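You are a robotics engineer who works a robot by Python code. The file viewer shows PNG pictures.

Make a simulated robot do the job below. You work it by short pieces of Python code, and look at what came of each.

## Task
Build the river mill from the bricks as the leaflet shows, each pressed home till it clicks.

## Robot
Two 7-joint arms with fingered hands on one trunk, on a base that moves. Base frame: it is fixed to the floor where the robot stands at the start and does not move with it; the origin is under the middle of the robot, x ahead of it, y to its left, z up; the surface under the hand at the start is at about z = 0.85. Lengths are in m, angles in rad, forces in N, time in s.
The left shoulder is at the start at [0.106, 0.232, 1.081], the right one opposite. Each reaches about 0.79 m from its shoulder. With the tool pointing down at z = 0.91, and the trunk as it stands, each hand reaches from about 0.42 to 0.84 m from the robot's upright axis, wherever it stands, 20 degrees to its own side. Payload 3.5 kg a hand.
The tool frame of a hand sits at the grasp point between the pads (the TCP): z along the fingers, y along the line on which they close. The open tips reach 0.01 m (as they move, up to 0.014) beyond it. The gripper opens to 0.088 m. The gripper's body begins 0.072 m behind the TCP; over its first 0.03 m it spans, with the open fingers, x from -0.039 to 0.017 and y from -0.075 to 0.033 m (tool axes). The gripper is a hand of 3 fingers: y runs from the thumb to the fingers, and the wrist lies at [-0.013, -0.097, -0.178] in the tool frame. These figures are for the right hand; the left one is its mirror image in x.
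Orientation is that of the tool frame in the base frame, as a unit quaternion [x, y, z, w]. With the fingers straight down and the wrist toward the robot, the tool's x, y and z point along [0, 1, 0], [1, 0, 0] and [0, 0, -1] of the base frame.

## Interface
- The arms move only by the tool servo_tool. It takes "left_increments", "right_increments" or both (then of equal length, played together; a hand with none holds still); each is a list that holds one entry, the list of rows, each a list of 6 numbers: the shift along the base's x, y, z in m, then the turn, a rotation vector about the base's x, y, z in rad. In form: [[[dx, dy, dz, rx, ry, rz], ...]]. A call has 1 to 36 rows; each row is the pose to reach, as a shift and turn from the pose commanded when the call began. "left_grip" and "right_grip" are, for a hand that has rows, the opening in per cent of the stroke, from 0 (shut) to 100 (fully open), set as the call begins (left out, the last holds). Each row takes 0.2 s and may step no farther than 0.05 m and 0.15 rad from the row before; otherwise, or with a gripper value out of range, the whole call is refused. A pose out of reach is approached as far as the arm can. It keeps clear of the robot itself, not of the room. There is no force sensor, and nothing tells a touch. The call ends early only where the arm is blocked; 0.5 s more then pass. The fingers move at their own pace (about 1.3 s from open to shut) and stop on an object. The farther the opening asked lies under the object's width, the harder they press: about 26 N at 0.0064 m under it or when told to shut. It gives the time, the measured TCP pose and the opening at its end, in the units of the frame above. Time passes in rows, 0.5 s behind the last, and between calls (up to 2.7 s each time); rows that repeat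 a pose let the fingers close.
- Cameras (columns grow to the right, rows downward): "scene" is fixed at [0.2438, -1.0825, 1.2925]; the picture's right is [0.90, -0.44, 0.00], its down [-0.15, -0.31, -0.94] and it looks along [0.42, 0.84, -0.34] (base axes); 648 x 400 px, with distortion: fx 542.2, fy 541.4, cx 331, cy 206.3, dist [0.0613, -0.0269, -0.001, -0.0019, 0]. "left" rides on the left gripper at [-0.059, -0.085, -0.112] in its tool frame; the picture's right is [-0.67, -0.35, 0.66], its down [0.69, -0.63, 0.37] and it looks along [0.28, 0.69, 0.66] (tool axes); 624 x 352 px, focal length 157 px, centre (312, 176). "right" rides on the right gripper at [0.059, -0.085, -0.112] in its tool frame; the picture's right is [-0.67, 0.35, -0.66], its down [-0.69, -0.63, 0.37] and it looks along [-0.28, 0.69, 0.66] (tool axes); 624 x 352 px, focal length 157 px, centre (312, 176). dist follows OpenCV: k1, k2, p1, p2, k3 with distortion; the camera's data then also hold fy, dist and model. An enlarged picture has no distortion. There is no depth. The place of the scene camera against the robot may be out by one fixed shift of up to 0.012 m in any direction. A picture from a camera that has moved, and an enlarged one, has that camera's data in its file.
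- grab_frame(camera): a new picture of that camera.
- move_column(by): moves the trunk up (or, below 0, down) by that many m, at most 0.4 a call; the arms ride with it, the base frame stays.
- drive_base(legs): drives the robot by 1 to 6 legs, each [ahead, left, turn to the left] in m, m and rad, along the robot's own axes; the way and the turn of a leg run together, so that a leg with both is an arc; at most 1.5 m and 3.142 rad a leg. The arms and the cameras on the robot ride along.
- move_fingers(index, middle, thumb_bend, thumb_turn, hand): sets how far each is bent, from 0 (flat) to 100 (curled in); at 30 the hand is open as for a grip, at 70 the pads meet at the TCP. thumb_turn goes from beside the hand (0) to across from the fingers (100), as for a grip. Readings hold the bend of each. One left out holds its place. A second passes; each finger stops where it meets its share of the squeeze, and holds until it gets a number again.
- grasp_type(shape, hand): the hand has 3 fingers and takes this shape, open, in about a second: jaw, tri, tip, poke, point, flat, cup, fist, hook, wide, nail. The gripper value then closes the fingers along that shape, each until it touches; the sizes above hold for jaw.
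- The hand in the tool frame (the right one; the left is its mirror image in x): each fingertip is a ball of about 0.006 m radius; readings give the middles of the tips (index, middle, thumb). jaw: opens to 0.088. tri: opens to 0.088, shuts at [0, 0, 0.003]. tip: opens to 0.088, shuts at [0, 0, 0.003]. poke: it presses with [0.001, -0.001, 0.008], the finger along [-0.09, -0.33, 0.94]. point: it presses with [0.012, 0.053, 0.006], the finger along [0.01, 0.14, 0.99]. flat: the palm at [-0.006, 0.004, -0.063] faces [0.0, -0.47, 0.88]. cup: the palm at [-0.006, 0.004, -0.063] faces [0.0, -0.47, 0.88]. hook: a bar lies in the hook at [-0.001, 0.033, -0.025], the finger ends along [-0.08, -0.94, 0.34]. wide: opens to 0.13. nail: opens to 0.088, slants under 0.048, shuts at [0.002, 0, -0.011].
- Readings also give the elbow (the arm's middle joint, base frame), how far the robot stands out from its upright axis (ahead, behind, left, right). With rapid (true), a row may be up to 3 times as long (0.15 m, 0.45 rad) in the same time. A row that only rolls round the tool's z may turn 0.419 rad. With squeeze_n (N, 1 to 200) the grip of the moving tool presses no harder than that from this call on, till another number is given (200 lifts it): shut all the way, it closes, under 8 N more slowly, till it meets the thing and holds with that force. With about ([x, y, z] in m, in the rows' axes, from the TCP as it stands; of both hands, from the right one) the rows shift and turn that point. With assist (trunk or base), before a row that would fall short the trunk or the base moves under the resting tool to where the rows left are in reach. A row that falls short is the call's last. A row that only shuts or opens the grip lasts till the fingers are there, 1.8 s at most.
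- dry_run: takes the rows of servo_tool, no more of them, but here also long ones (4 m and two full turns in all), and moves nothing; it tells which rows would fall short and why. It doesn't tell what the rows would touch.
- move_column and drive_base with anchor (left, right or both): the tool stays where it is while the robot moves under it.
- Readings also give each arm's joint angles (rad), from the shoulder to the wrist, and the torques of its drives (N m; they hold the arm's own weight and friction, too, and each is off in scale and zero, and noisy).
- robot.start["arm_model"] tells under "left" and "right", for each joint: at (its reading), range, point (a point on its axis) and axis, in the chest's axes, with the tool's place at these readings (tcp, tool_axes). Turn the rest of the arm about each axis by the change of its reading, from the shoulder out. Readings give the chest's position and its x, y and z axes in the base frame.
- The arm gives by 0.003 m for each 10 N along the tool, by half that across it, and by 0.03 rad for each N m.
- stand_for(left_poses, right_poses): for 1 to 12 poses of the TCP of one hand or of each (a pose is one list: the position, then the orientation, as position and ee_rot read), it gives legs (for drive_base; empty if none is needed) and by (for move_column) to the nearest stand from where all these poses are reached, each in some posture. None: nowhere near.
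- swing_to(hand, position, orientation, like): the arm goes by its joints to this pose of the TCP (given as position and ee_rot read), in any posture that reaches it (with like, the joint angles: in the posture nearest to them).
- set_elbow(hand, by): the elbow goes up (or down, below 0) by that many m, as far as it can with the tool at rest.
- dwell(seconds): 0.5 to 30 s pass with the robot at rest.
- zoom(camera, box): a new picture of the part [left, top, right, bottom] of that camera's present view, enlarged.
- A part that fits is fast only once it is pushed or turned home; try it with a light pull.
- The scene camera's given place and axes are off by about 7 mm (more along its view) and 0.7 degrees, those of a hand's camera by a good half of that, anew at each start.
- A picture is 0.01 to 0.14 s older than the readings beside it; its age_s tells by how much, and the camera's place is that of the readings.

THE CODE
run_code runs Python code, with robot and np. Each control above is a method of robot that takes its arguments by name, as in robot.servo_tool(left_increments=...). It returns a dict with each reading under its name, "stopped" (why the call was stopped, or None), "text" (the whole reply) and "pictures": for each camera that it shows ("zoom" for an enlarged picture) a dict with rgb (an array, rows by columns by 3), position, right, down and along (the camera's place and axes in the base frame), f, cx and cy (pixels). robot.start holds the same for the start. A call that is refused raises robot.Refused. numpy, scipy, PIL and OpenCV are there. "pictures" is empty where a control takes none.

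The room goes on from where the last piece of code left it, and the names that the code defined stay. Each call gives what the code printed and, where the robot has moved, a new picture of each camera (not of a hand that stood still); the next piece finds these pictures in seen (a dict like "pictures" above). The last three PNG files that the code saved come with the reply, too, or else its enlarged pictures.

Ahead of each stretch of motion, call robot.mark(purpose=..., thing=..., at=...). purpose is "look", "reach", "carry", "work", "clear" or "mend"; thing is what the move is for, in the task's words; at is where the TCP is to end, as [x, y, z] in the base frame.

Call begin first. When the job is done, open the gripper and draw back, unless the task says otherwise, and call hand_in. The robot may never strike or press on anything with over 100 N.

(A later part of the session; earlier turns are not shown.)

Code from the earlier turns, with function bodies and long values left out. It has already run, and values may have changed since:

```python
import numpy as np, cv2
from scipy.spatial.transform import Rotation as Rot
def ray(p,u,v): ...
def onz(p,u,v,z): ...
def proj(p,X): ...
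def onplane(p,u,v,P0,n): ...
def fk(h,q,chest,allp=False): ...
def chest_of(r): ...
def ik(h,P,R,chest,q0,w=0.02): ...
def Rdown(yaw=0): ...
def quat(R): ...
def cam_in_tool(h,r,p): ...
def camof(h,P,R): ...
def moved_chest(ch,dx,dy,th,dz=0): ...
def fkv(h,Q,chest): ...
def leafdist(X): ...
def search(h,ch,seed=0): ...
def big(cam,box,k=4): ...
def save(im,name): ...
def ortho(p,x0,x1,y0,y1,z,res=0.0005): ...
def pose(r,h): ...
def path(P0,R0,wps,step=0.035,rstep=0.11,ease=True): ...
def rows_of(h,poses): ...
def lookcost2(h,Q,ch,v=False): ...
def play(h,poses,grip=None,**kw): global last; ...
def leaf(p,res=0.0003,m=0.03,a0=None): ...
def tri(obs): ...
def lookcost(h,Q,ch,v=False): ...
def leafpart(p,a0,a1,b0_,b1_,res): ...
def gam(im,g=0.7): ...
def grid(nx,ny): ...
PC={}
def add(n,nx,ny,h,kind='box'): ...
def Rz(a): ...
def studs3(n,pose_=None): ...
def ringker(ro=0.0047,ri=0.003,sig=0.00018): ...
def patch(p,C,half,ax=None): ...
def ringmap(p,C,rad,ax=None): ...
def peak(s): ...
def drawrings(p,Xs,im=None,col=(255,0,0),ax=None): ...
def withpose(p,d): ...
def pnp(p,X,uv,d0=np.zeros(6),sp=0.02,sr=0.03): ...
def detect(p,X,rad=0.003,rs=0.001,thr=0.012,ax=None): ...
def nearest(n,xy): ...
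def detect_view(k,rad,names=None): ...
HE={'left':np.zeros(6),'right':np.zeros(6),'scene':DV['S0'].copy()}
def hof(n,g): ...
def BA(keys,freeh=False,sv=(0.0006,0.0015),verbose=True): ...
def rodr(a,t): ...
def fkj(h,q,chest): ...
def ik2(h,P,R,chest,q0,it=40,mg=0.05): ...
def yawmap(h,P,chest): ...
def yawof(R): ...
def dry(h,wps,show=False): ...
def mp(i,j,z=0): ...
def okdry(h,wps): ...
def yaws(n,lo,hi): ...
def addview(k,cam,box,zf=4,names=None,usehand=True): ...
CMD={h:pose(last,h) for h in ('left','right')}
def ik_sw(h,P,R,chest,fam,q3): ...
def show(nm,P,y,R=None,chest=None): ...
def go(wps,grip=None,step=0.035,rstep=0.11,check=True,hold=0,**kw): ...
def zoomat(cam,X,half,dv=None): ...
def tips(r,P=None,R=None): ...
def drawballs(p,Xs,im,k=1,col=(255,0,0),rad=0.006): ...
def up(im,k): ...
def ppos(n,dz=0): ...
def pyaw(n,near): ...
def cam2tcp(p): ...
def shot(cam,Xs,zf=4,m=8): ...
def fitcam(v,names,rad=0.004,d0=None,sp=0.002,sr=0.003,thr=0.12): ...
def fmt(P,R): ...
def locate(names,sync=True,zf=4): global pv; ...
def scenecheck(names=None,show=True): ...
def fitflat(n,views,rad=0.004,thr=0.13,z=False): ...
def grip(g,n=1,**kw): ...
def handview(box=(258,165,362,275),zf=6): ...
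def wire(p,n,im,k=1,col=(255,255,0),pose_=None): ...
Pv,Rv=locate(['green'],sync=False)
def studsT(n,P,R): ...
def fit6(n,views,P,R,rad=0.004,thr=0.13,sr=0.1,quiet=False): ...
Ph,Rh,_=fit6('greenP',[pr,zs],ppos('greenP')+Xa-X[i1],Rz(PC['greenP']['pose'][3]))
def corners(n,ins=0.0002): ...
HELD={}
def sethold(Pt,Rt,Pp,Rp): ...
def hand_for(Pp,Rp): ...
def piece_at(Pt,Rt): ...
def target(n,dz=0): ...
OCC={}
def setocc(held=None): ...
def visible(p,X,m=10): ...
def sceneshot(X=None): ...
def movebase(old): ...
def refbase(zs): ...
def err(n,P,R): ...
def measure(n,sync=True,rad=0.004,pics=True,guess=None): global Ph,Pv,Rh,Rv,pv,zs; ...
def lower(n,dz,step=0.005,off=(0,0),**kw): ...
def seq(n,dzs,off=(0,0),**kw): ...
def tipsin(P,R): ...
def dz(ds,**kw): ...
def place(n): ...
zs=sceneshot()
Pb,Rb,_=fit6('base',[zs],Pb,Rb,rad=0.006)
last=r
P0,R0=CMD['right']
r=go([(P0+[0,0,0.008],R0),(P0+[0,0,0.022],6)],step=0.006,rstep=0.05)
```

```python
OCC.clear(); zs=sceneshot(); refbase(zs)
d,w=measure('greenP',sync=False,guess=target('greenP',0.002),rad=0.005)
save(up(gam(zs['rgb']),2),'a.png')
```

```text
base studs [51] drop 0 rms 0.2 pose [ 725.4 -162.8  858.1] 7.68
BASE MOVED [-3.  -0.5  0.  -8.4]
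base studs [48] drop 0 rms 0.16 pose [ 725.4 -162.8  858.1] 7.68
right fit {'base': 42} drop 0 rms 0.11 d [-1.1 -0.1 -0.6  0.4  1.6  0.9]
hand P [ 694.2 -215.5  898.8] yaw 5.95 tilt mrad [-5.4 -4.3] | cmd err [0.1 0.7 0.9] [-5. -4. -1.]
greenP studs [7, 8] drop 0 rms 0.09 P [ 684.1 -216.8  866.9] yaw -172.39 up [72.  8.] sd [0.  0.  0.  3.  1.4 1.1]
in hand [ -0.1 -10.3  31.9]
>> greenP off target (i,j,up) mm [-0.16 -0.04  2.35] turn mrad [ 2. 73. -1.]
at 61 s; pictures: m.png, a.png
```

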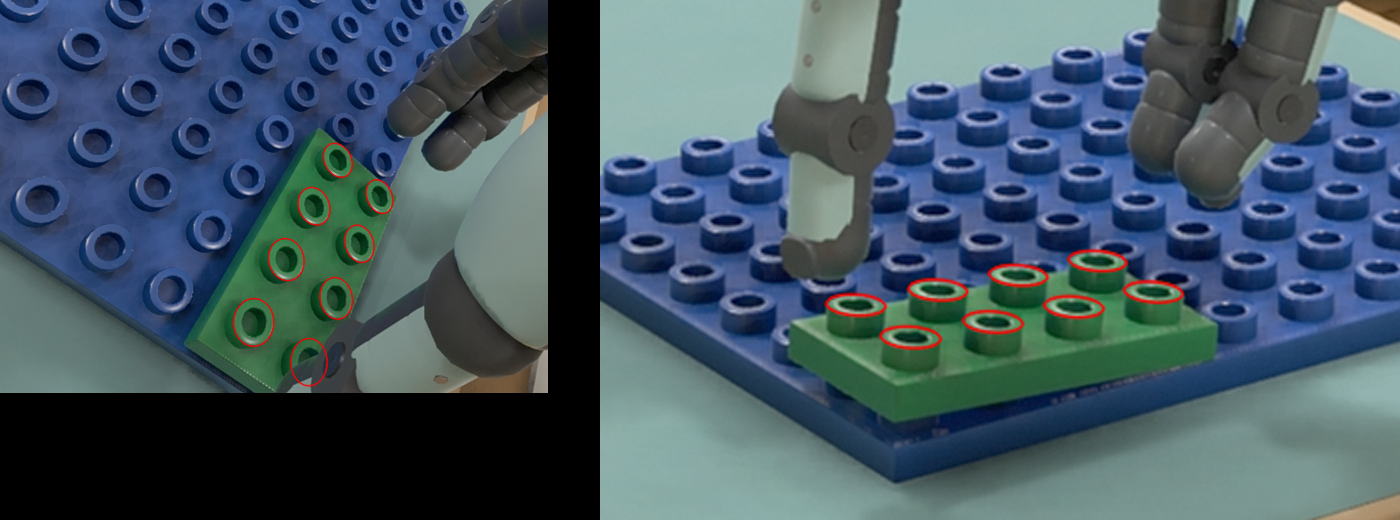

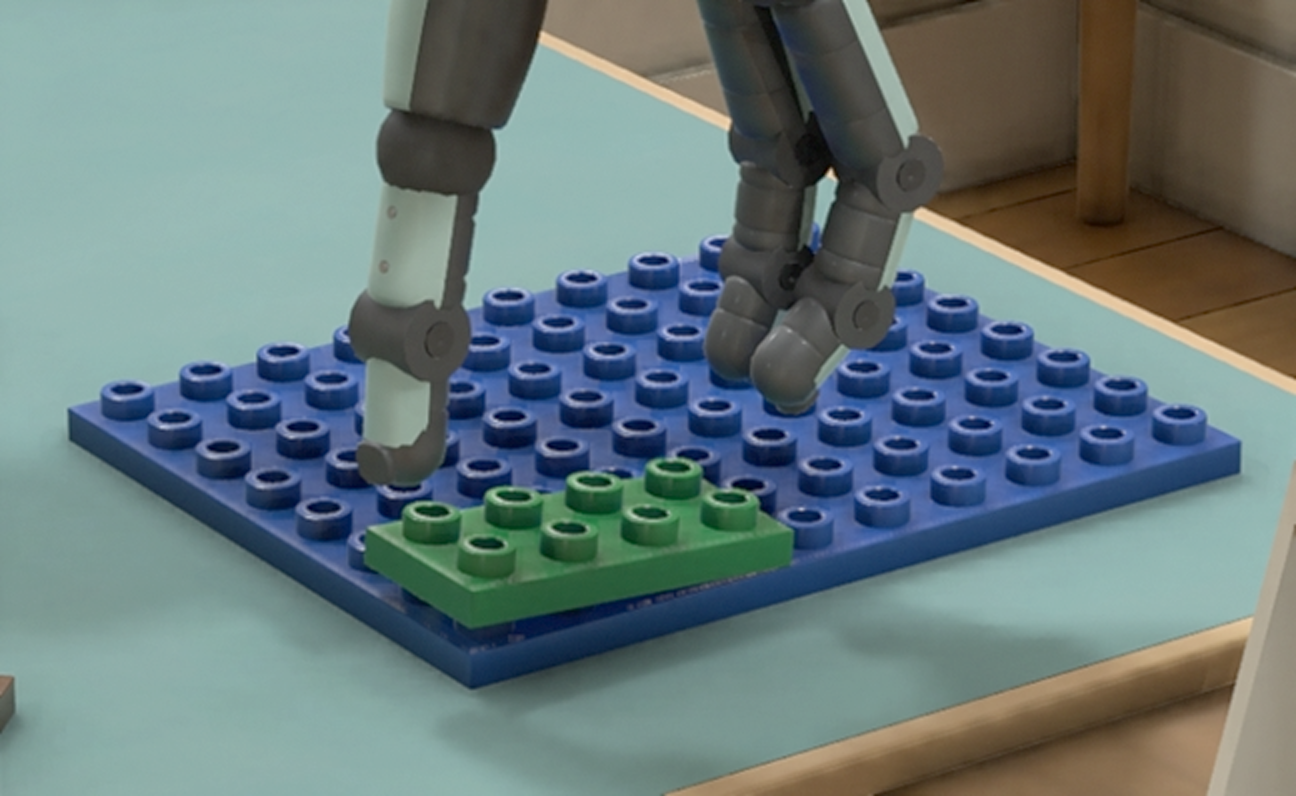

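```python
def Bm(): return Rz(PC['base']['pose'][3])
def handpose(i_mm,j_mm,z_mm,yaw,tilt=0,n=None,roll=0):
    """TCP pose relative to the seated underside middle of piece n; tilt>0 lowers the thumb side"""
    P=target(n)[0]+Bm()@np.array([i_mm,j_mm,z_mm])/1000; R=Rdown(PC['base']['pose'][3]+np.radians(yaw))
    return P,Rot.from_rotvec(-tilt*R[:,0]+roll*R[:,1]).as_matrix()@R
robot.mark(purpose='work',thing='green 2x4 plate',at=handpose(-9,1.5,18,0,0.08,'greenP')[0].tolist())
Hh=handpose(-9,1.0,29,0,0.08,'greenP')
r=go([Hh],grip=23,step=0.004,rstep=0.025,squeeze_n=200)
print(r['right_bend'],(np.array(r['right_fingertips'])*1000).round(1).tolist(),r['right_joint torques'])
```

```text
right t 62.5 P [ 0.6757 -0.217   0.8938] err mm [ 0.5 -0.   0.3] rot err mrad [-2. -5.  3.] gap 0.0207 stopped None
[64.0, 62.0, 60.0, 100.0] [[5.1, 13.7, 2.7], [-9.9, 15.3, 2.9], [1.0, -15.6, 1.9]] [7.45, 2.59, 5.59, -1.77, -0.01, -0.2, -0.03]
at 62 s; pictures: scene, right
```

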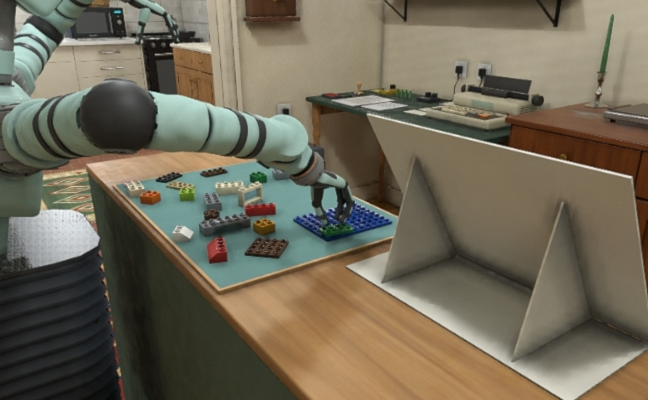

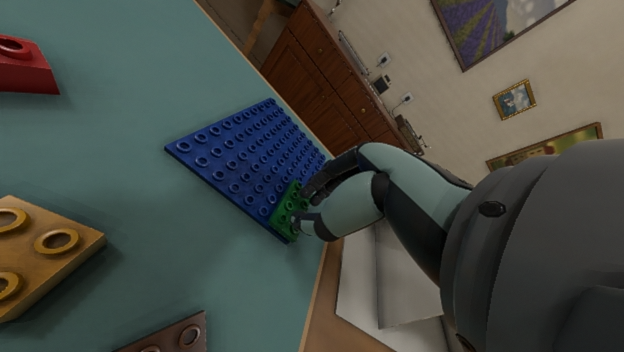

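```python
d,w=measure('greenP',sync=False,guess=(Ph,Rh)); print(tipsin(target('greenP')[0],Bm()))
```

```text
base studs [44] drop 0 rms 0.15 pose [ 725.4 -162.8  858.1] 7.67
right fit {'base': 45} drop 0 rms 0.1 d [ 0.7 -0.6 -0.5 -1.1 -0.6  0.5]
hand P [ 675.5 -217.6  893.6] yaw 7.76 tilt mrad [ 10.2 -83.3] | cmd err [ 0.3 -0.6  0.1] [-1. -4.  1.]
greenP studs [5, 8] drop 0 rms 0.16 P [ 684.1 -216.8  866.9] yaw -172.34 up [72.  8.] sd [0.  0.  0.  3.3 1.5 1.4]
in hand [-0.4  6.3 27.4]
>> greenP off target (i,j,up) mm [-0.17 -0.04  2.36] turn mrad [ 1. 72. -1.]
[[  5.1   5.5  27.6]
 [  6.7  -9.5  27.5]
 [-24.2   1.3  25.9]]
at 62 s; pictures: m.png
```

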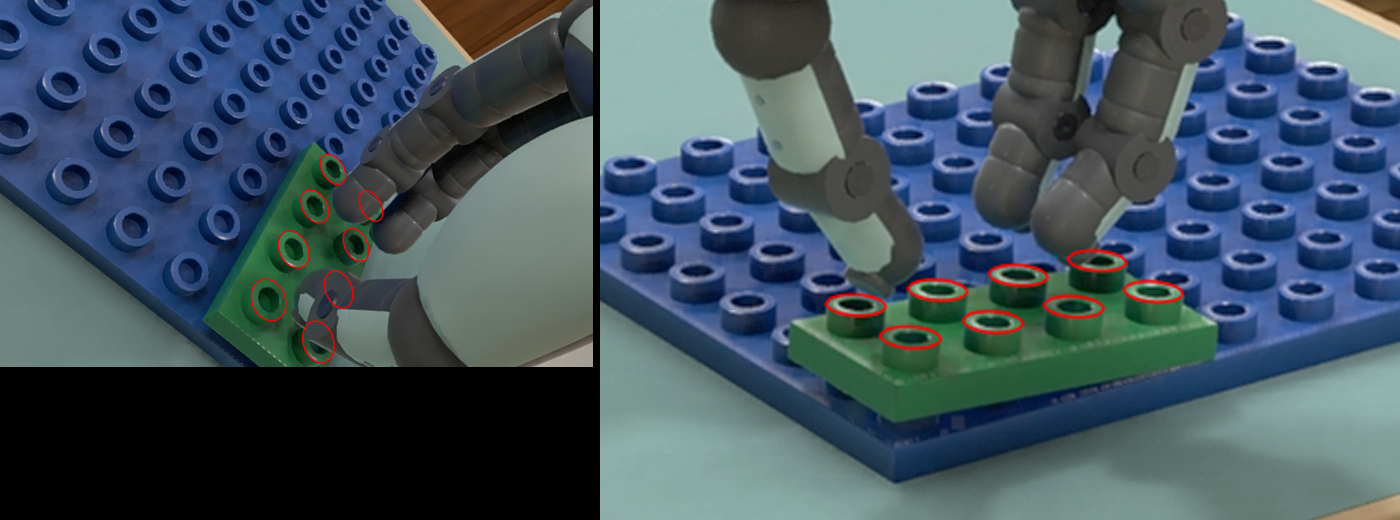

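```python
r=dz([-0.003,-0.006,-0.009,-0.012])
```

```text
right t 63.8 P [ 0.6745 -0.2177  0.8849] err mm [-0.7 -0.7  3.4] rot err mrad [-5. -5.  3.] gap 0.022 stopped None
[5.36, 2.41, 3.33, -0.84, 0.11, 0.13, -0.05] [[4.9, 16.3, 2.6], [-9.3, 16.3, 2.6], [-0.5, -17.1, 2.4]]
at 64 s; pictures: scene, right
```

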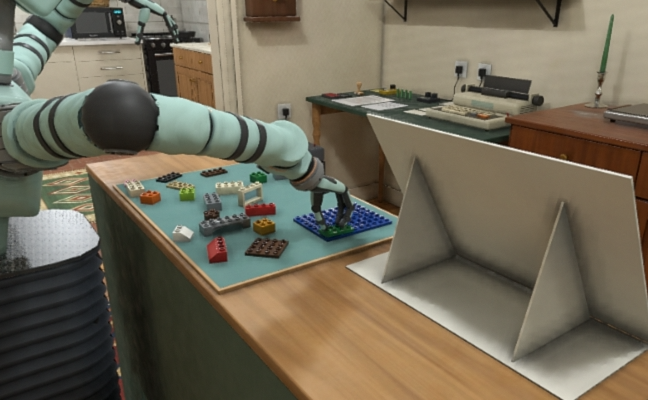

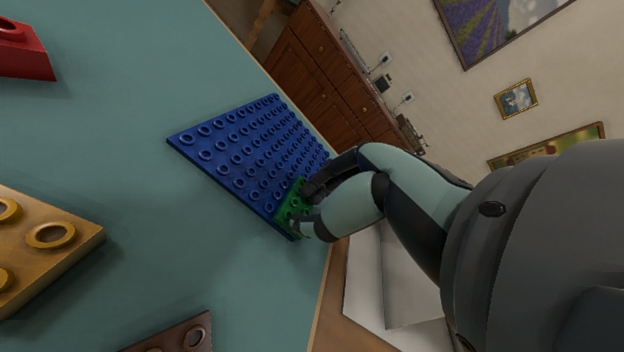

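```python
d,w=measure('greenP',sync=False,guess=target('greenP',0.001)); print(tipsin(target('greenP')[0],Bm()))
```

```text
base studs [46] drop 0 rms 0.18 pose [ 725.4 -162.8  858.1] 7.67
right fit {'base': 46} drop 0 rms 0.15 d [-0.3 -0.1  0.9 -0.6 -1.3  1.3]
hand P [ 674.9 -218.   884.2] yaw 7.77 tilt mrad [  9.4 -82.9] | cmd err [-0.3 -1.   2.7] [-1. -4.  1.]
greenP studs [3, 3] drop 0 rms 0.16 P [ 684.2 -216.8  866.4] yaw -172.37 up [40. 13.] sd [0.1 0.1 0.  5.6 2.8 3. ]
in hand [-0.   7.9 18.6]
>> greenP off target (i,j,up) mm [-0.04 -0.01  1.89] turn mrad [-8. 41. -1.]
[[  7.    5.   18.5]
 [  7.   -9.2  18.5]
 [-26.3  -0.5  15.9]]
at 64 s; pictures: m.png
```

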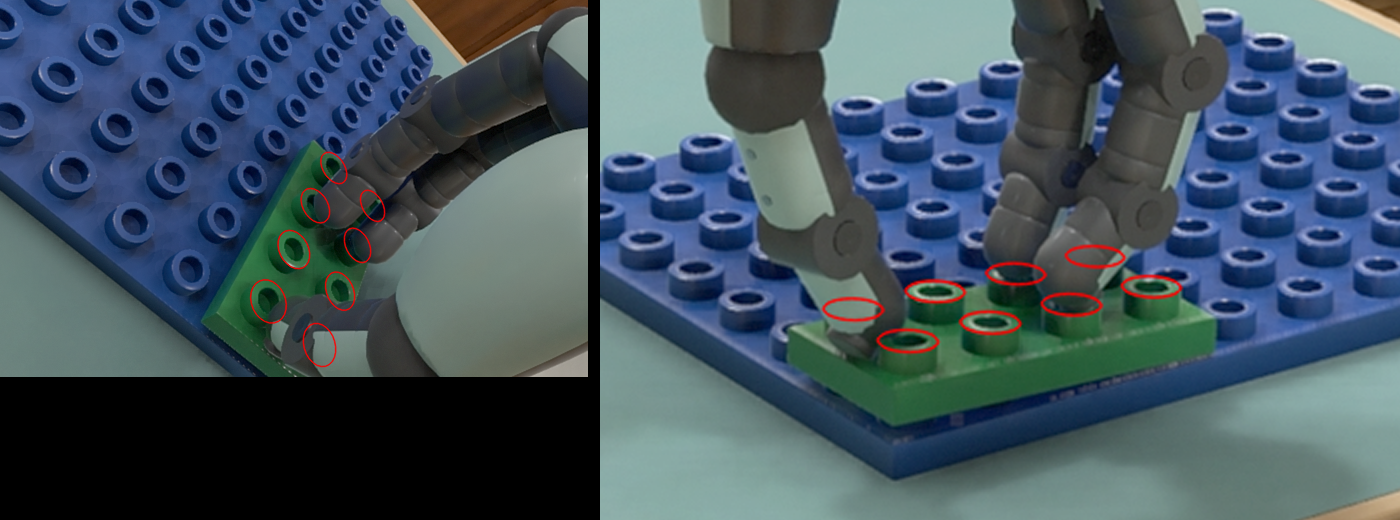

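```python
r=dz([-0.0025,-0.005])
```

```text
right t 64.6 P [ 0.6759 -0.2174  0.8806] err mm [ 0.7 -0.4  4.1] rot err mrad [ -0. -12.   3.] gap 0.0202 stopped None
[4.01, 2.36, 2.6, -0.51, 0.24, 0.51, -0.06] [[4.7, 10.7, 1.2], [-9.9, 13.9, 1.0], [0.9, -9.8, 0.1]]
at 65 s; pictures: scene, right
```

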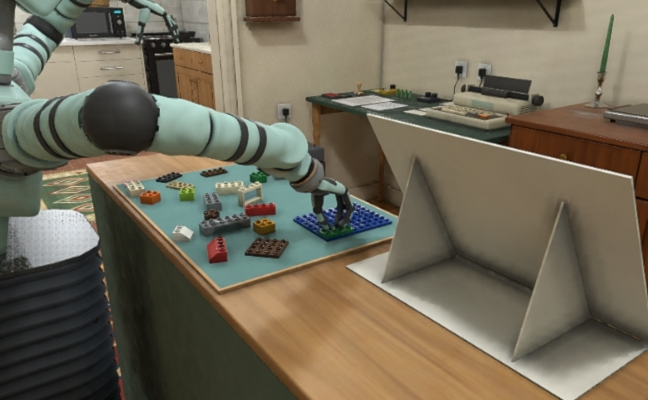

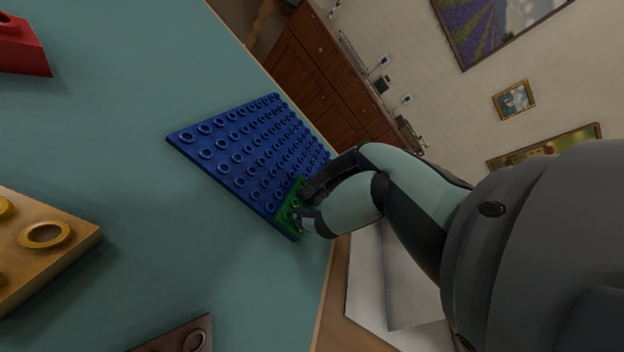

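```python
d,w=measure('greenP',sync=False,guess=target('greenP',0.0005)); print(tipsin(target('greenP')[0],Bm()))
```

```text
base studs [44] drop 0 rms 0.19 pose [ 725.4 -162.8  858.1] 7.67
right fit {'base': 43} drop 0 rms 0.16 d [ 0.7  0.1  0.4 -1.2  0.2  0.9]
hand P [ 675.6 -217.9  881.4] yaw 7.83 tilt mrad [ 11.1 -90.9] | cmd err [ 0.4 -0.9  4.9] [  0. -12.   2.]
greenP studs [2, 3] drop 0 rms 0.27 P [ 684.4 -216.7  864.9] yaw -172.28 up [-5.  6.] sd [0.1 0.1 0.1 8.6 2.9 4. ]
in hand [ 0.   7.3 17.3]
>> greenP off target (i,j,up) mm [0.13 0.07 0.35] turn mrad [-7. -5.  1.]
[[  2.1   4.8  16.7]
 [  5.3  -9.8  17.2]
 [-18.4   0.9  15.9]]
at 65 s; pictures: m.png
```

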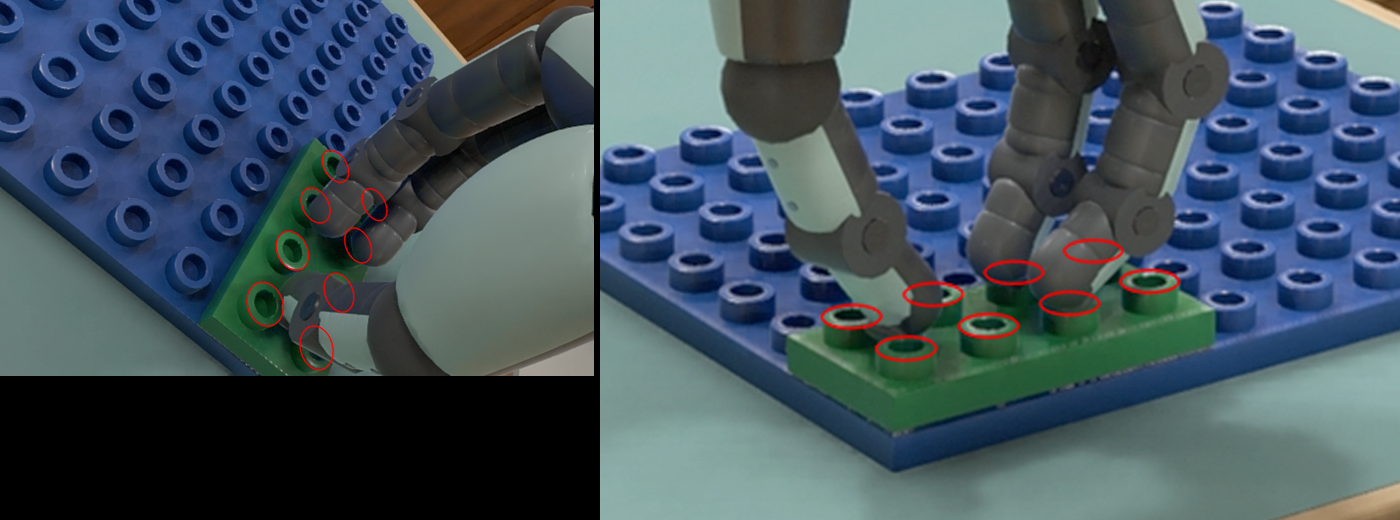

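```python
r=dz([-0.002,-0.004])
```

```text
right t 65.5 P [ 0.6743 -0.218   0.8807] err mm [-0.9 -1.   8.2] rot err mrad [ -0. -15.   5.] gap 0.0182 stopped None
[1.11, 0.16, 0.07, 0.36, 0.63, 0.87, -0.13] [[4.8, 11.2, 2.1], [-9.0, 14.0, 2.5], [-0.3, -13.4, 2.4]]
at 65 s; pictures: scene
```

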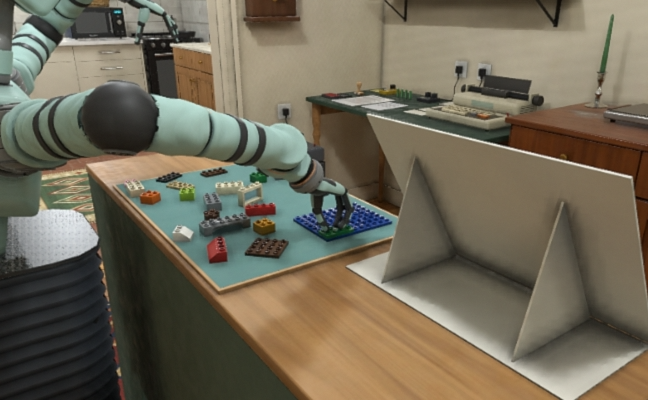

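```python
d,w=measure('greenP',sync=False,guess=target('greenP',0.0001)); print(tipsin(target('greenP')[0],Bm()))
```

```text
base studs [44] drop 0 rms 0.15 pose [ 725.4 -162.8  858.1] 7.67
right fit {'base': 45} drop 0 rms 0.12 d [-0.4 -0.5  0.2 -0.6 -0.7 -0.1]
hand P [ 674.9 -217.7  880.3] yaw 7.79 tilt mrad [ 10.3 -92.2] | cmd err [-0.3 -0.7  7.7] [ -1. -13.   2.]
greenP studs [2, 2] drop 0 rms 0.23 P [ 684.4 -216.6  864.4] yaw -172.22 up [ -5. -16.] sd [0.1 0.1 0.1 9.2 3.1 4. ]
in hand [-0.2  8.1 16.7]
>> greenP off target (i,j,up) mm [ 0.18  0.15 -0.13] turn mrad [15. -7.  2.]
[[  1.9   5.2  14.7]
 [  4.8  -8.6  14.6]
 [-22.6   0.   12.1]]
at 65 s; pictures: m.png
```

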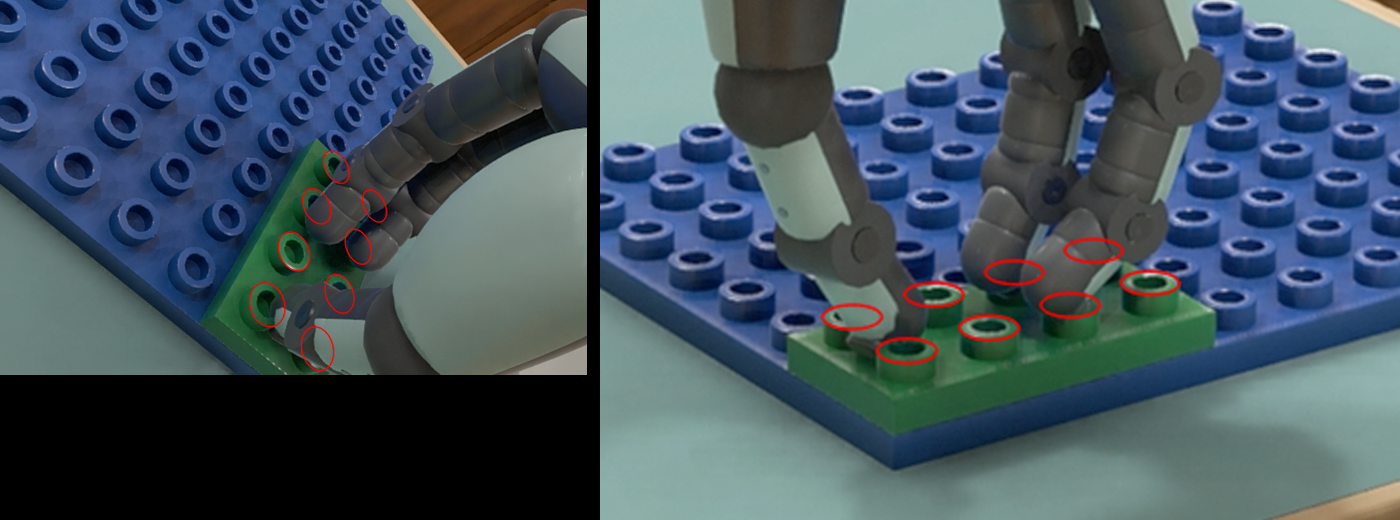

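```python
robot.mark(purpose='clear',thing='green 2x4 plate',at=(CMD['right'][0]+[0,0,0.026]).tolist())
r=dz([0.004,0.010,0.018,0.026])
```

```text
right t 66.8 P [ 0.6756 -0.2179  0.8997] err mm [ 0.4 -0.9  1.2] rot err mrad [-3. -2.  3.] gap 0.0221 stopped None
[7.74, 2.77, 5.87, -1.61, -0.02, -0.15, -0.05] [[4.4, 16.9, 3.1], [-8.8, 17.1, 2.6], [-0.6, -17.0, 3.0]]
at 67 s; pictures: scene, right
```

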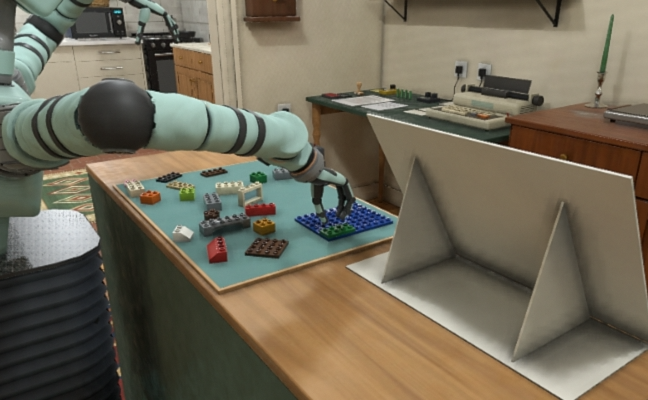

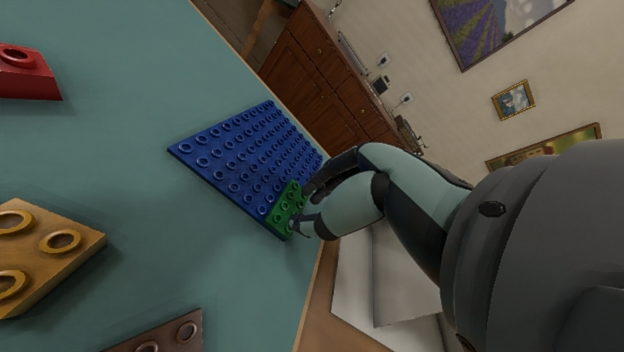

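```python
d,w=measure('greenP',sync=True,guess=target('greenP',0.0001)); print(tipsin(target('greenP')[0],Bm()))
```

```text
base studs [48] drop 0 rms 0.16 pose [ 728.6 -162.5  858.1] 7.71
BASE MOVED [3.2 0.3 0.  0.4]
right fit {'base': 43} drop 0 rms 0.09 d [-0.3  0.7  0.7 -1.3 -1.7 -0.5]
hand P [ 675.2 -218.5  899.8] yaw 7.78 tilt mrad [ 10.1 -83.3] | cmd err [-0.1 -1.5  1.3] [-1. -4.  2.]
greenP studs [5, 8] drop 0 rms 0.15 P [ 687.5 -216.5  864.5] yaw -172.39 up [-1.  1.] sd [0.  0.  0.  3.4 1.6 1.4]
in hand [ 0.4  9.5 36.2]
>> greenP off target (i,j,up) mm [ 0.02 -0.04  0.  ] turn mrad [-1. -1. -2.]
[[  4.6   4.   33.6]
 [  4.8  -9.2  34.2]
 [-29.2  -1.   30.9]]
at 67 s; pictures: m.png
```

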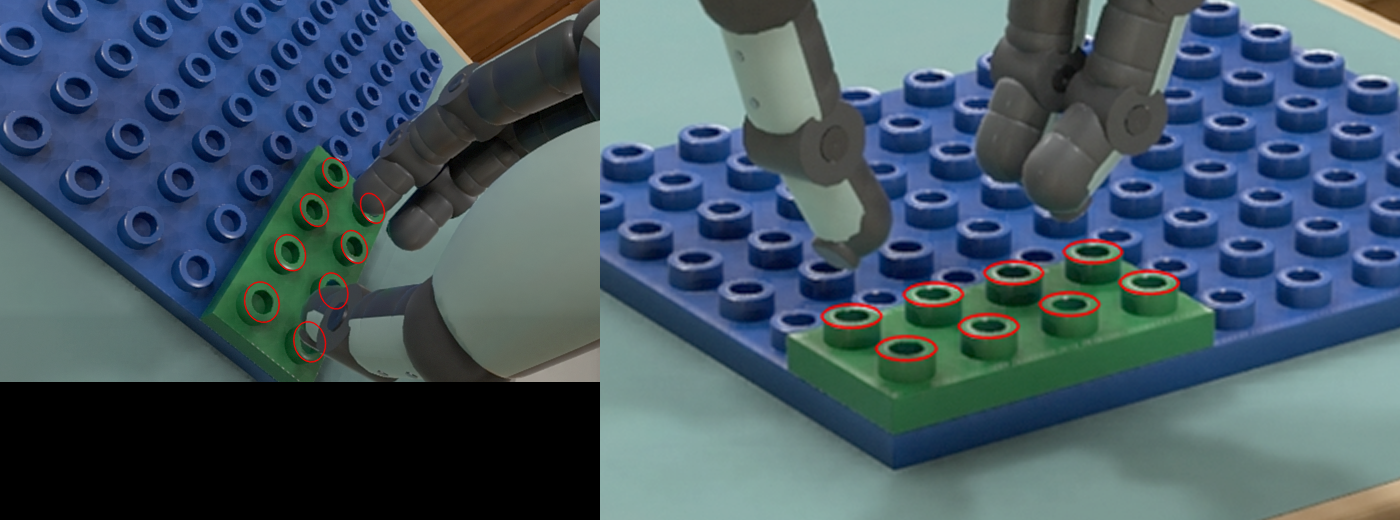

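```python
place('greenP'); CMD['right']=(CMD['right'][0]+[0,0.0007,-0.0008],CMD['right'][1])
NAMES=dict(greenP='green 2x4 plate',brownP='brown 2x4 plate',greyA='grey 2x4 brick',greyB='grey 2x4 brick',pink='pink 2x2 plate',yellow='yellow 2x2 brick',white='white slope',arch='grey arch',tanP='tan 2x4 plate',window='window',creamA='cream 2x4 brick',creamB='cream 2x4 brick',brown44='brown 4x4 plate',redA='red roof slope',redB='red roof slope',blackP='black 2x4 plate',orange='orange 2x2 brick',round='round brown brick',green='green 2x2 brick',lime='lime 2x2 brick')
pct=lambda w: float(np.clip(w/0.0898*100,0,100))
GR={}
def grasp_pose(n,up=0):
    g=GR[n]; R=Rdown(np.radians(pyaw(n,g['yaw'])+g.get('dyaw',0)))
    return ppos(n,g['z']+up)+R[:,0]*g.get('dx',0.001)+R[:,1]*g.get('dy',0),R
def approach(n,yaw,width,z,via=(),hover=0.016,extra=0.010,**kw):
    GR[n]=dict(yaw=yaw,width=width,z=z,extra=extra,**kw); P,R=grasp_pose(n)
    robot.mark(purpose='reach',thing=NAMES[n],at=P.tolist())
    return go(list(via)+[grasp_pose(n,hover+0.022),grasp_pose(n,hover)],grip=pct(width+extra),step=0.04,rstep=0.12,squeeze_n=200)
def spot(n,pic=True):
    """hand pose from the pieces round about, then the piece itself"""
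    global pv,zs,Pv,Rv
    setocc(); OCC.pop(n); zs=sceneshot(ppos(n,0.01))
    refs=[k for k in PC if k!=n and np.linalg.norm(ppos(k)[:2]-ppos(n)[:2])<0.15]
    v=shot('right',np.vstack([studs3(k) for k in refs+[n]]),3.5)
    old=PC[n]['pose'].copy(); pv,o=fitcam(v,refs+[n]); Pv,Rv=cam2tcp(pv)
    used=sum(1 for x in o if x[0]==n)
    if used<2: print('PIECE NOT CONFIRMED by hand camera')
    else:
        fitflat(n,[pv,zs],rad=0.002); d=PC[n]['pose']-old
        if np.linalg.norm(d[:2])>0.001: print('MOVED',(d*1000).round(1))
    print('hand',fmt(Pv,Rv),'| cmd err',((Pv-CMD['right'][0])*1000).round(1),(Rot.from_matrix(Rv@CMD['right'][1].T).as_rotvec()*1000).round(0))
    print('tips vs piece (tool x,y,-up)',((tips(last,Pv,Rv)-ppos(n))@Rv*1000).round(1).tolist())
    if pic: pair(pv,zs,studs3(n),ppos(n,0.01))
    return used>=2
def pair(p1,p2,X,C,ax=None,name='m.png'):
    im=np.zeros((400,1100,3),np.uint8)
    for p,k,x0,wd in ((p1,1,0,500),(p2,1.6,500,600)):
        a=drawrings(p,X,ax=ax); a=up(a,k) if k!=1 else a; uv=(proj(p,C)[0]*k).astype(int)
        l=int(np.clip(uv[0]-wd//2,0,max(0,a.shape[1]-wd))); t=int(np.clip(uv[1]-230,0,max(0,a.shape[0]-400))); a=a[t:t+400,l:l+wd]; im[:a.shape[0],x0:x0+a.shape[1]]=a
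    save(im,name)
Pn,Rn=CMD['right']
r=approach('brownP',-75,0.032,0.0093,via=[(Pn+[0,0.02,0.035],0),([0.62,0.10,0.94],-50)])
if r: spot('brownP')
```

```text
right t 70.7 P [0.579  0.2703 0.9071] err mm [  0.1 -15.1  23.7] rot err mrad [ 6.  1. 34.] gap 0.0396 stopped None
right fit {'blackP': 8, 'tanP': 6, 'green': 4, 'brownP': 7} drop 0 rms 0.21 d [-0.  -0.4 -0.8 -2.1  1.5 -0.2]
brownP studs [7, 8] drop 0 rms 0.25 pose [577.9 285.2 858.1] -165.32
hand P [580.5 271.  906.7] yaw -73.50 tilt mrad [4.5 3.1] | cmd err [  1.5 -14.4  23.3] [ 5.  3. 33.]
tips vs piece (tool x,y,-up) [[3.3, 40.7, -45.3], [-11.1, 41.0, -46.0], [-2.1, -13.1, -45.6]]
at 71 s; pictures: scene, right, m.png
```

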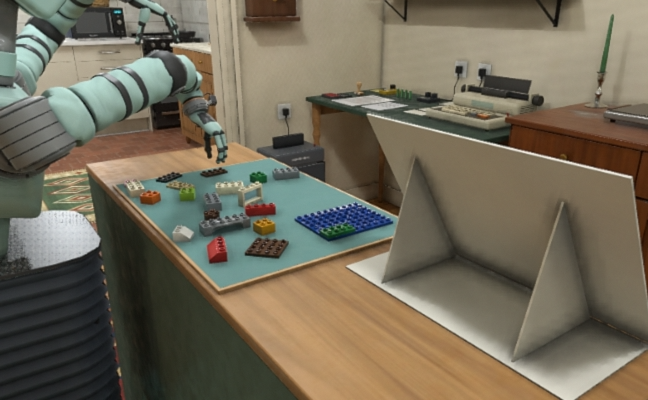

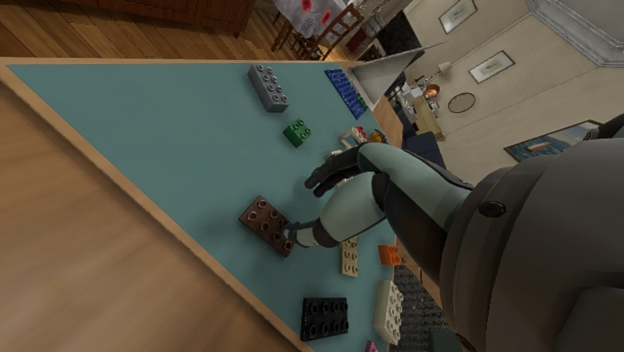

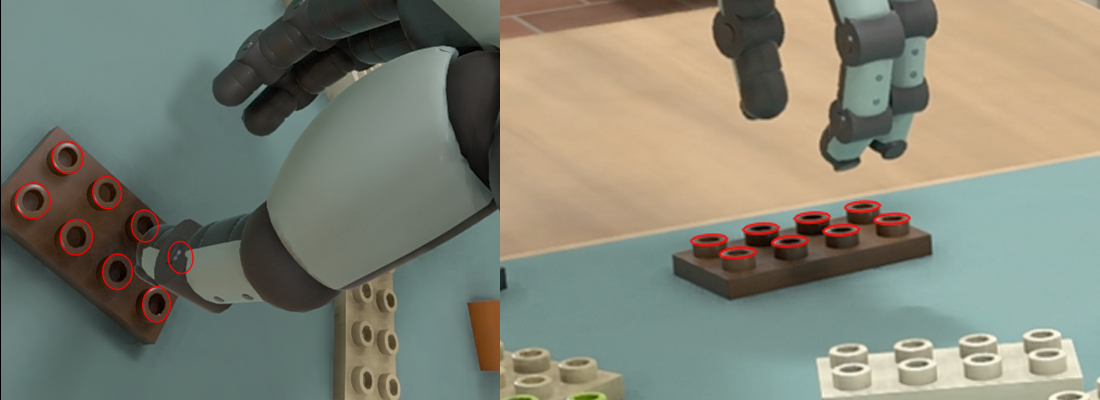

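```python
t=last['text']; print('\n'.join(l for l in t.split('\n') if not l.startswith('left')))
CMD['right']=(Pv,Rv)
dry('right',[grasp_pose('brownP',0.016),grasp_pose('brownP',0)],True)
```

```text
t: 70.7
right_position: [0.579, 0.2703, 0.9071]
right_ee_rot: [0.99, 0.144, 0.0, -0.003]
right_finger_gap: 0.0396
right_shape: jaw
right_bend: [52.0, 51.0, 52.0, 100.0]
right_fingertips: [[0.0049, 0.0267, 0.0033], [-0.0095, 0.027, 0.0026], [-0.0005, -0.0271, 0.003]]
right_joint angles: [2.175, 0.089, -1.754, 0.942, -2.25, 2.386, -1.449]
right_joint torques: [13.64, 6.42, 3.57, -2.53, -0.26, 0.04, 0.01]
right_elbow: [0.4488, 0.1016, 1.1418]
right hand out of reach, approached as far as the arm can: row 17 (row 17: the arm would meet the robot's body; short by 0.016 m and 0.035 rad)
right joints allow a turn about the tool's z of: [0.0, -2.443]
trunk travel left (down, up): [-0.148, 0.307]
robot x, y, heading: [0.0683, 0.1488, 0.139]
stands out: [0.586, 0.25, 0.53, 0.319]
chest position: [0.111, 0.1452, 1.0649]
chest axes: [[0.96, 0.1355, -0.245], [-0.1378, 0.9904, 0.008], [0.2437, 0.0261, 0.9695]]
[1, 2] every row is in reach
right fingertips at the last pose, as now bent (base frame): [[0.592, 0.262, 0.864], [0.579, 0.257, 0.864], [0.574, 0.312, 0.864]]
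at 71 s; pictures: scene
```

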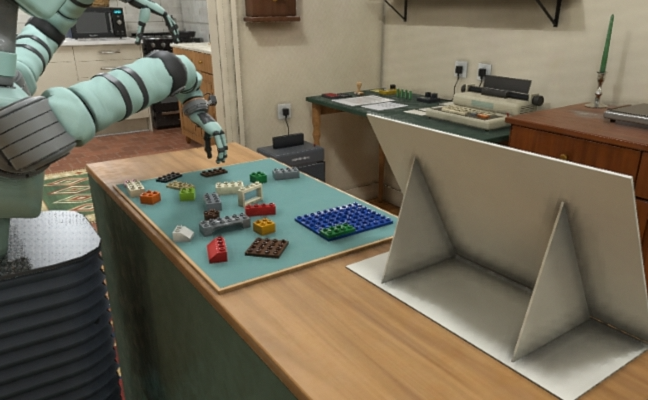

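```python
def play(h,poses,grip=None,**kw):
    global last
    for i in range(0,len(poses),36):
        part=poses[i:i+36]; a={h+'_increments':[rows_of(h,part)]}
        if grip is not None: a[h+'_grip']=grip
        r=robot.servo_tool(**a,**kw); last=r; CMD[h]=(np.array(part[-1][0]),part[-1][1].copy())
        P,R=pose(r,h)
        print('t',r['t'],'P',P,'err',((P-CMD[h][0])*1000).round(1),(Rot.from_matrix(R@CMD[h][1].T).as_rotvec()*1000).round(0),'gap',r[h+'_finger_gap'],'q',np.round(r[h+'_joint angles'],2).tolist())
        short=[l for l in r['text'].split('\n') if 'out of reach' in l or 'short' in l or 'blocked' in l]
        if r['stopped'] or short:
            print('STOPPED',r['stopped'],short); CMD[h]=(P,R); r['bad']=True; break
    return r
r=go([grasp_pose('brownP',0.016)],step=0.008,rstep=0.03)
if r: spot('brownP')
```

```text
t 72.6 P [0.5789 0.2861 0.8837] err [0.1 0.7 0.3] [ 0. -2.  4.] gap 0.0396 q [2.05, -0.01, -1.61, 0.79, -2.56, 2.54, -1.57]
right fit {'blackP': 8, 'tanP': 5, 'green': 4, 'brownP': 6} drop 0 rms 0.19 d [ 0.6 -1.  -0.6 -1.6 -2.5  1. ]
brownP studs [6, 4] drop 0 rms 0.2 pose [577.9 285.2 858.1] -165.4
hand P [578.8 286.6 883.2] yaw -75.06 tilt mrad [ 0.8 -0. ] | cmd err [-0.1  1.2 -0.2] [ 1. -0.  4.]
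tips vs piece (tool x,y,-up) [[6.2, 25.5, -21.8], [-8.2, 25.8, -22.5], [0.8, -28.3, -22.1]]
at 73 s; pictures: scene, right, m.png
```

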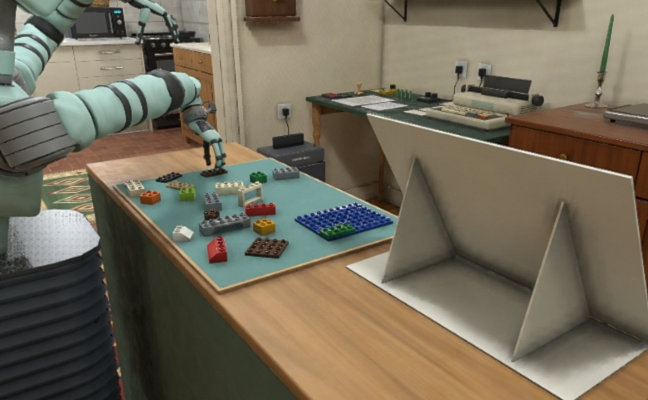

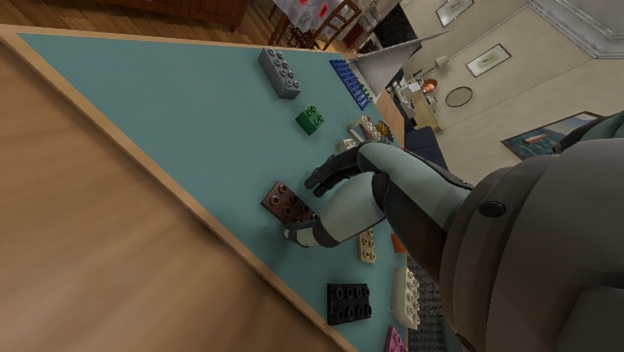

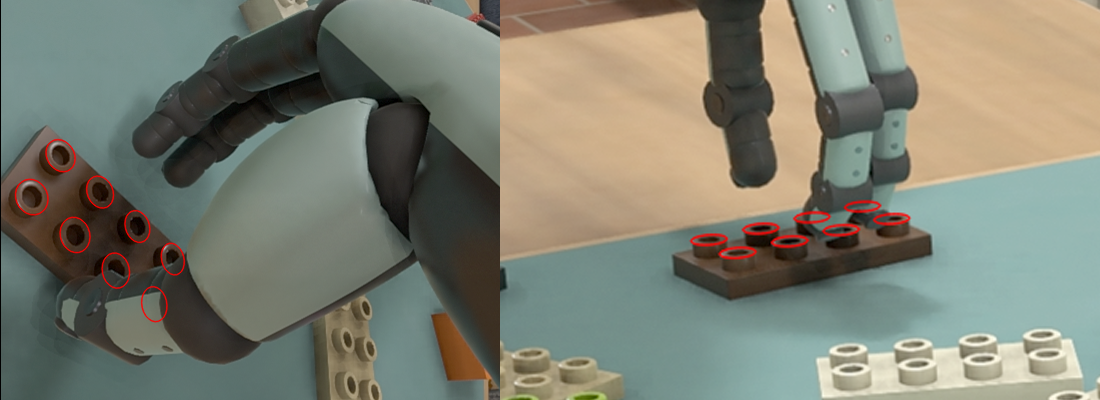

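```python
def nudge(f=0.7):
    """take part of the measured error into the commanded pose"""
    P0,R0=CMD['right']; CMD['right']=(P0+f*(Pv-P0),Rot.from_rotvec(f*Rot.from_matrix(Rv@R0.T).as_rotvec()).as_matrix()@R0)
def tipstr(): return (np.array(last['right_fingertips'])*1000).round(1).tolist()
def take(n,squeeze=2,under=0.005,rows=3):
    r=go([grasp_pose(n,0)],step=0.008,rstep=0.04)
    if r is None or r.get('bad'): return None
    r=play('right',[CMD['right']]*rows,pct(GR[n]['width']-under),squeeze_n=squeeze); print('tips',tipstr())
    return r
def inhand(n,guess=None,refs=None,rad=0.004):
    """pose of the held piece away from the base plate"""
    global pv,zs,Pv,Rv,Ph,Rh
    Pg,Rg=piece_at(*pose(last,'right')) if guess is None else guess; setocc((n,Pg,Rg)); zs=sceneshot(Pg+[0,0,0.01])
    refs=[k for k in PC if k!=n and np.linalg.norm(ppos(k)[:2]-Pg[:2])<0.15]
    v=shot('right',np.vstack([studs3(k) for k in refs]+[studsT(n,Pg,Rg)]),3.5); pv,o=fitcam(v,refs); Pv,Rv=cam2tcp(pv)
    OCC.pop(n); Ph,Rh,k=fit6(n,[pv,zs],Pg,Rg,rad=rad); sethold(Pv,Rv,Ph,Rh)
    print('in hand',(HELD['p']*1000).round(1),'tips in piece',((tips(last,Pv,Rv)-Ph)@Rh*1000).round(1).tolist(),'cmd err',((Pv-CMD['right'][0])*1000).round(1))
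    pair(pv,zs,studsT(n,Ph,Rh),Ph+[0,0,0.01],Rh); return k
nudge(); r=take('brownP')
if r: inhand('brownP',(ppos('brownP'),Rz(PC['brownP']['pose'][3])))
```

```text
t 74.3 P [0.5811 0.2861 0.8695] err [2.3 0.7 2.1] [ 1. -4. -2.] gap 0.0397 q [2.01, -0.03, -1.61, 0.76, -2.56, 2.51, -1.55]
t 75.2 P [0.581  0.2864 0.8698] err [2.2 1.  2.4] [ 1. -4. -0.] gap 0.0313 q [2.01, -0.03, -1.61, 0.77, -2.56, 2.51, -1.55]
tips [[4.6, 20.1, 3.0], [-9.1, 20.9, 3.4], [0.7, -20.1, 2.2]]
right fit {'blackP': 8, 'tanP': 6, 'green': 4} drop 0 rms 0.22 d [-1.3  0.2 -0.7 -0.7  0.3  0.6]
brownP studs [5, 4] drop 0 rms 0.24 P [577.8 284.7 858.1] yaw -165.67 up [ 4. -1.] sd [0.1 0.1 0.1 4.4 4.3 2.3]
in hand [-3.3  0.7 10.1] tips in piece [[-7.9, 19.4, 7.1], [5.8, 20.2, 6.6], [-3.9, -20.8, 7.9]] cmd err [2.  0.8 0.7]
at 75 s; pictures: scene, right, m.png
```

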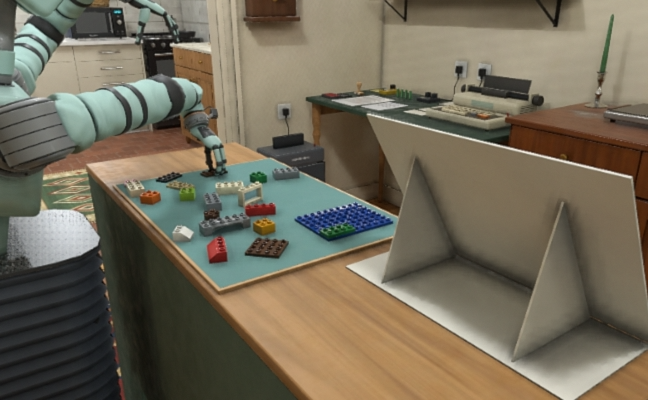

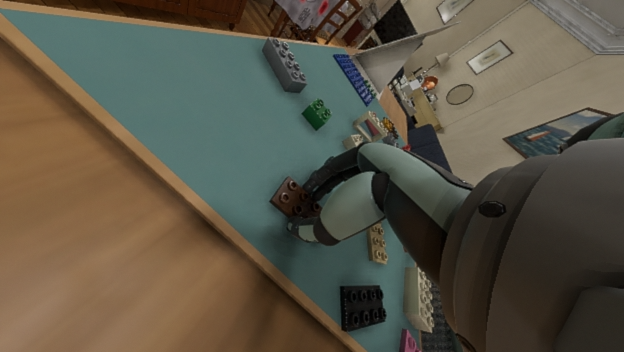

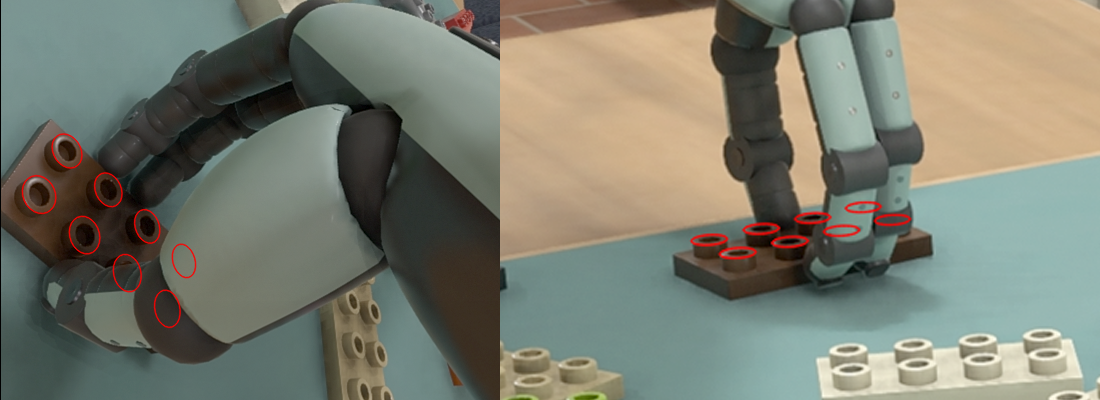

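```python
robot.mark(purpose='carry',thing=NAMES['brownP'],at=mp(7,1,0.014).tolist())
P0,R0=CMD['right']; r=play('right',[(P0+[0,-0.15*d,d],R0) for d in (0.003,0.008,0.015,0.022)]); print(tipstr())
inhand('brownP')
```

```text
t 76.3 P [0.5808 0.2825 0.8889] err [ 2.   0.4 -0.5] [ 1. -4. -0.] gap 0.0284 q [2.06, 0.01, -1.62, 0.81, -2.54, 2.54, -1.56]
[[4.5, 19.9, 3.0], [-8.9, 19.9, 3.1], [0.7, -20.1, 2.2]]
right fit {'blackP': 8, 'tanP': 5, 'green': 4} drop 0 rms 0.25 d [ 0.6 -0.2 -0.2 -2.1  0.  -0.5]
brownP NOT FOUND 0
in hand [-3.6  0.7 10.9] tips in piece [[-8.0, 19.2, 7.9], [5.4, 19.2, 7.7], [-4.2, -20.8, 8.9]] cmd err [2.3 0.4 0.3]
at 76 s; pictures: scene, right, m.png
```

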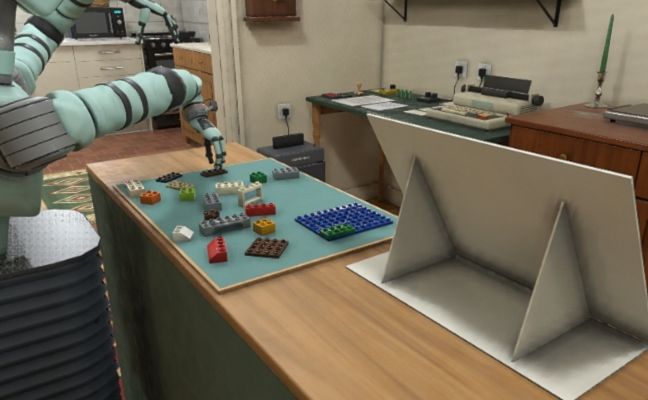

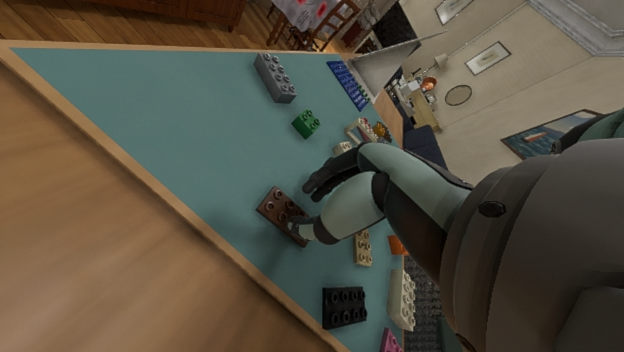

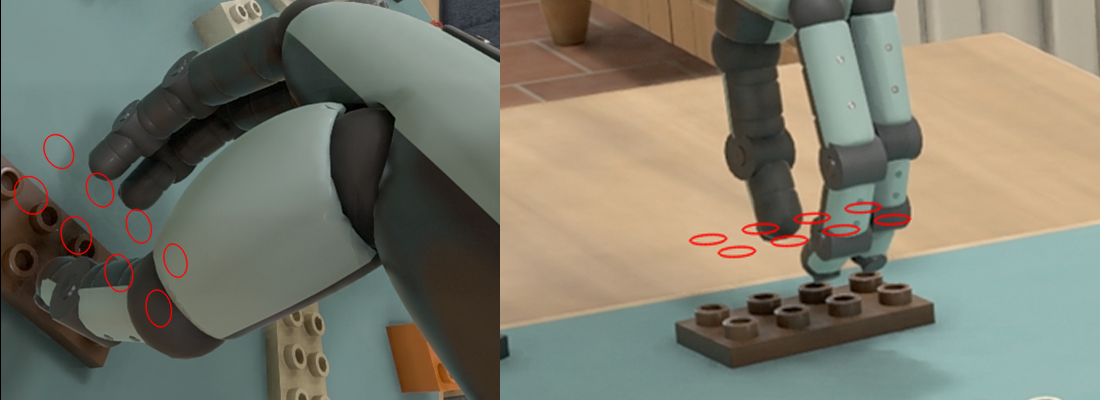

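```python
robot.mark(purpose='mend',thing=NAMES['brownP'],at=ppos('brownP',0.008).tolist())
r=robot.grasp_type(shape='nail',hand='right'); last=r; print(tipstr(),r['right_bend'],r['right_finger_gap'])
r=play('right',[CMD['right']],pct(0.042),squeeze_n=200); print(tipstr(),r['right_bend'])
spot('brownP',pic=False)
tp=tips(last,Pv,Rv); pr=handview((265,150,369,265)); z2=withpose(zoomat('scene',tp.mean(0),27),HE['scene'])
a=drawballs(pr,tp,gam(pr['rgb'],0.55)); b=up(drawballs(z2,tp,gam(z2['rgb'],0.6)),1.7)
im=np.zeros((690,624+b.shape[1],3),np.uint8); im[:min(690,a.shape[0]),:a.shape[1]]=a[:690]; im[:b.shape[0],624:]=b[:690]; save(im,'m.png')
```

```text
[[0.6, 45.0, 2.3], [-8.3, -3.4, -35.4], [0.2, -47.8, 2.2]] [33.0, 90.0, 34.0, 97.0] 0.0793
t 78.6 P [0.5808 0.2826 0.8888] err [ 2.   0.5 -0.6] [ 1. -4. -0.] gap 0.0395 q [2.06, 0.01, -1.62, 0.81, -2.54, 2.54, -1.57]
[[0.8, 24.0, -10.8], [-6.9, -3.0, -40.0], [1.2, -26.9, -10.7]] [62.0, 93.0, 38.0, 100.0]
right fit {'blackP': 8, 'tanP': 4, 'green': 4, 'brownP': 6} drop 0 rms 0.35 d [ 0.   0.6 -0.3  1.   3.  -2. ]
brownP studs [6, 8] drop 0 rms 0.24 pose [577.8 285.  858.1] -165.35
hand P [580.9 282.8 889.4] yaw -75.45 tilt mrad [-0.5 -0.9] | cmd err [ 2.   0.7 -0.1] [-0. -1. -1.]
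tips vs piece (tool x,y,-up) [[3.2, 26.9, -42.0], [-4.5, -0.1, -71.2], [3.6, -24.0, -41.9]]
at 79 s; pictures: scene, right, m.png
```

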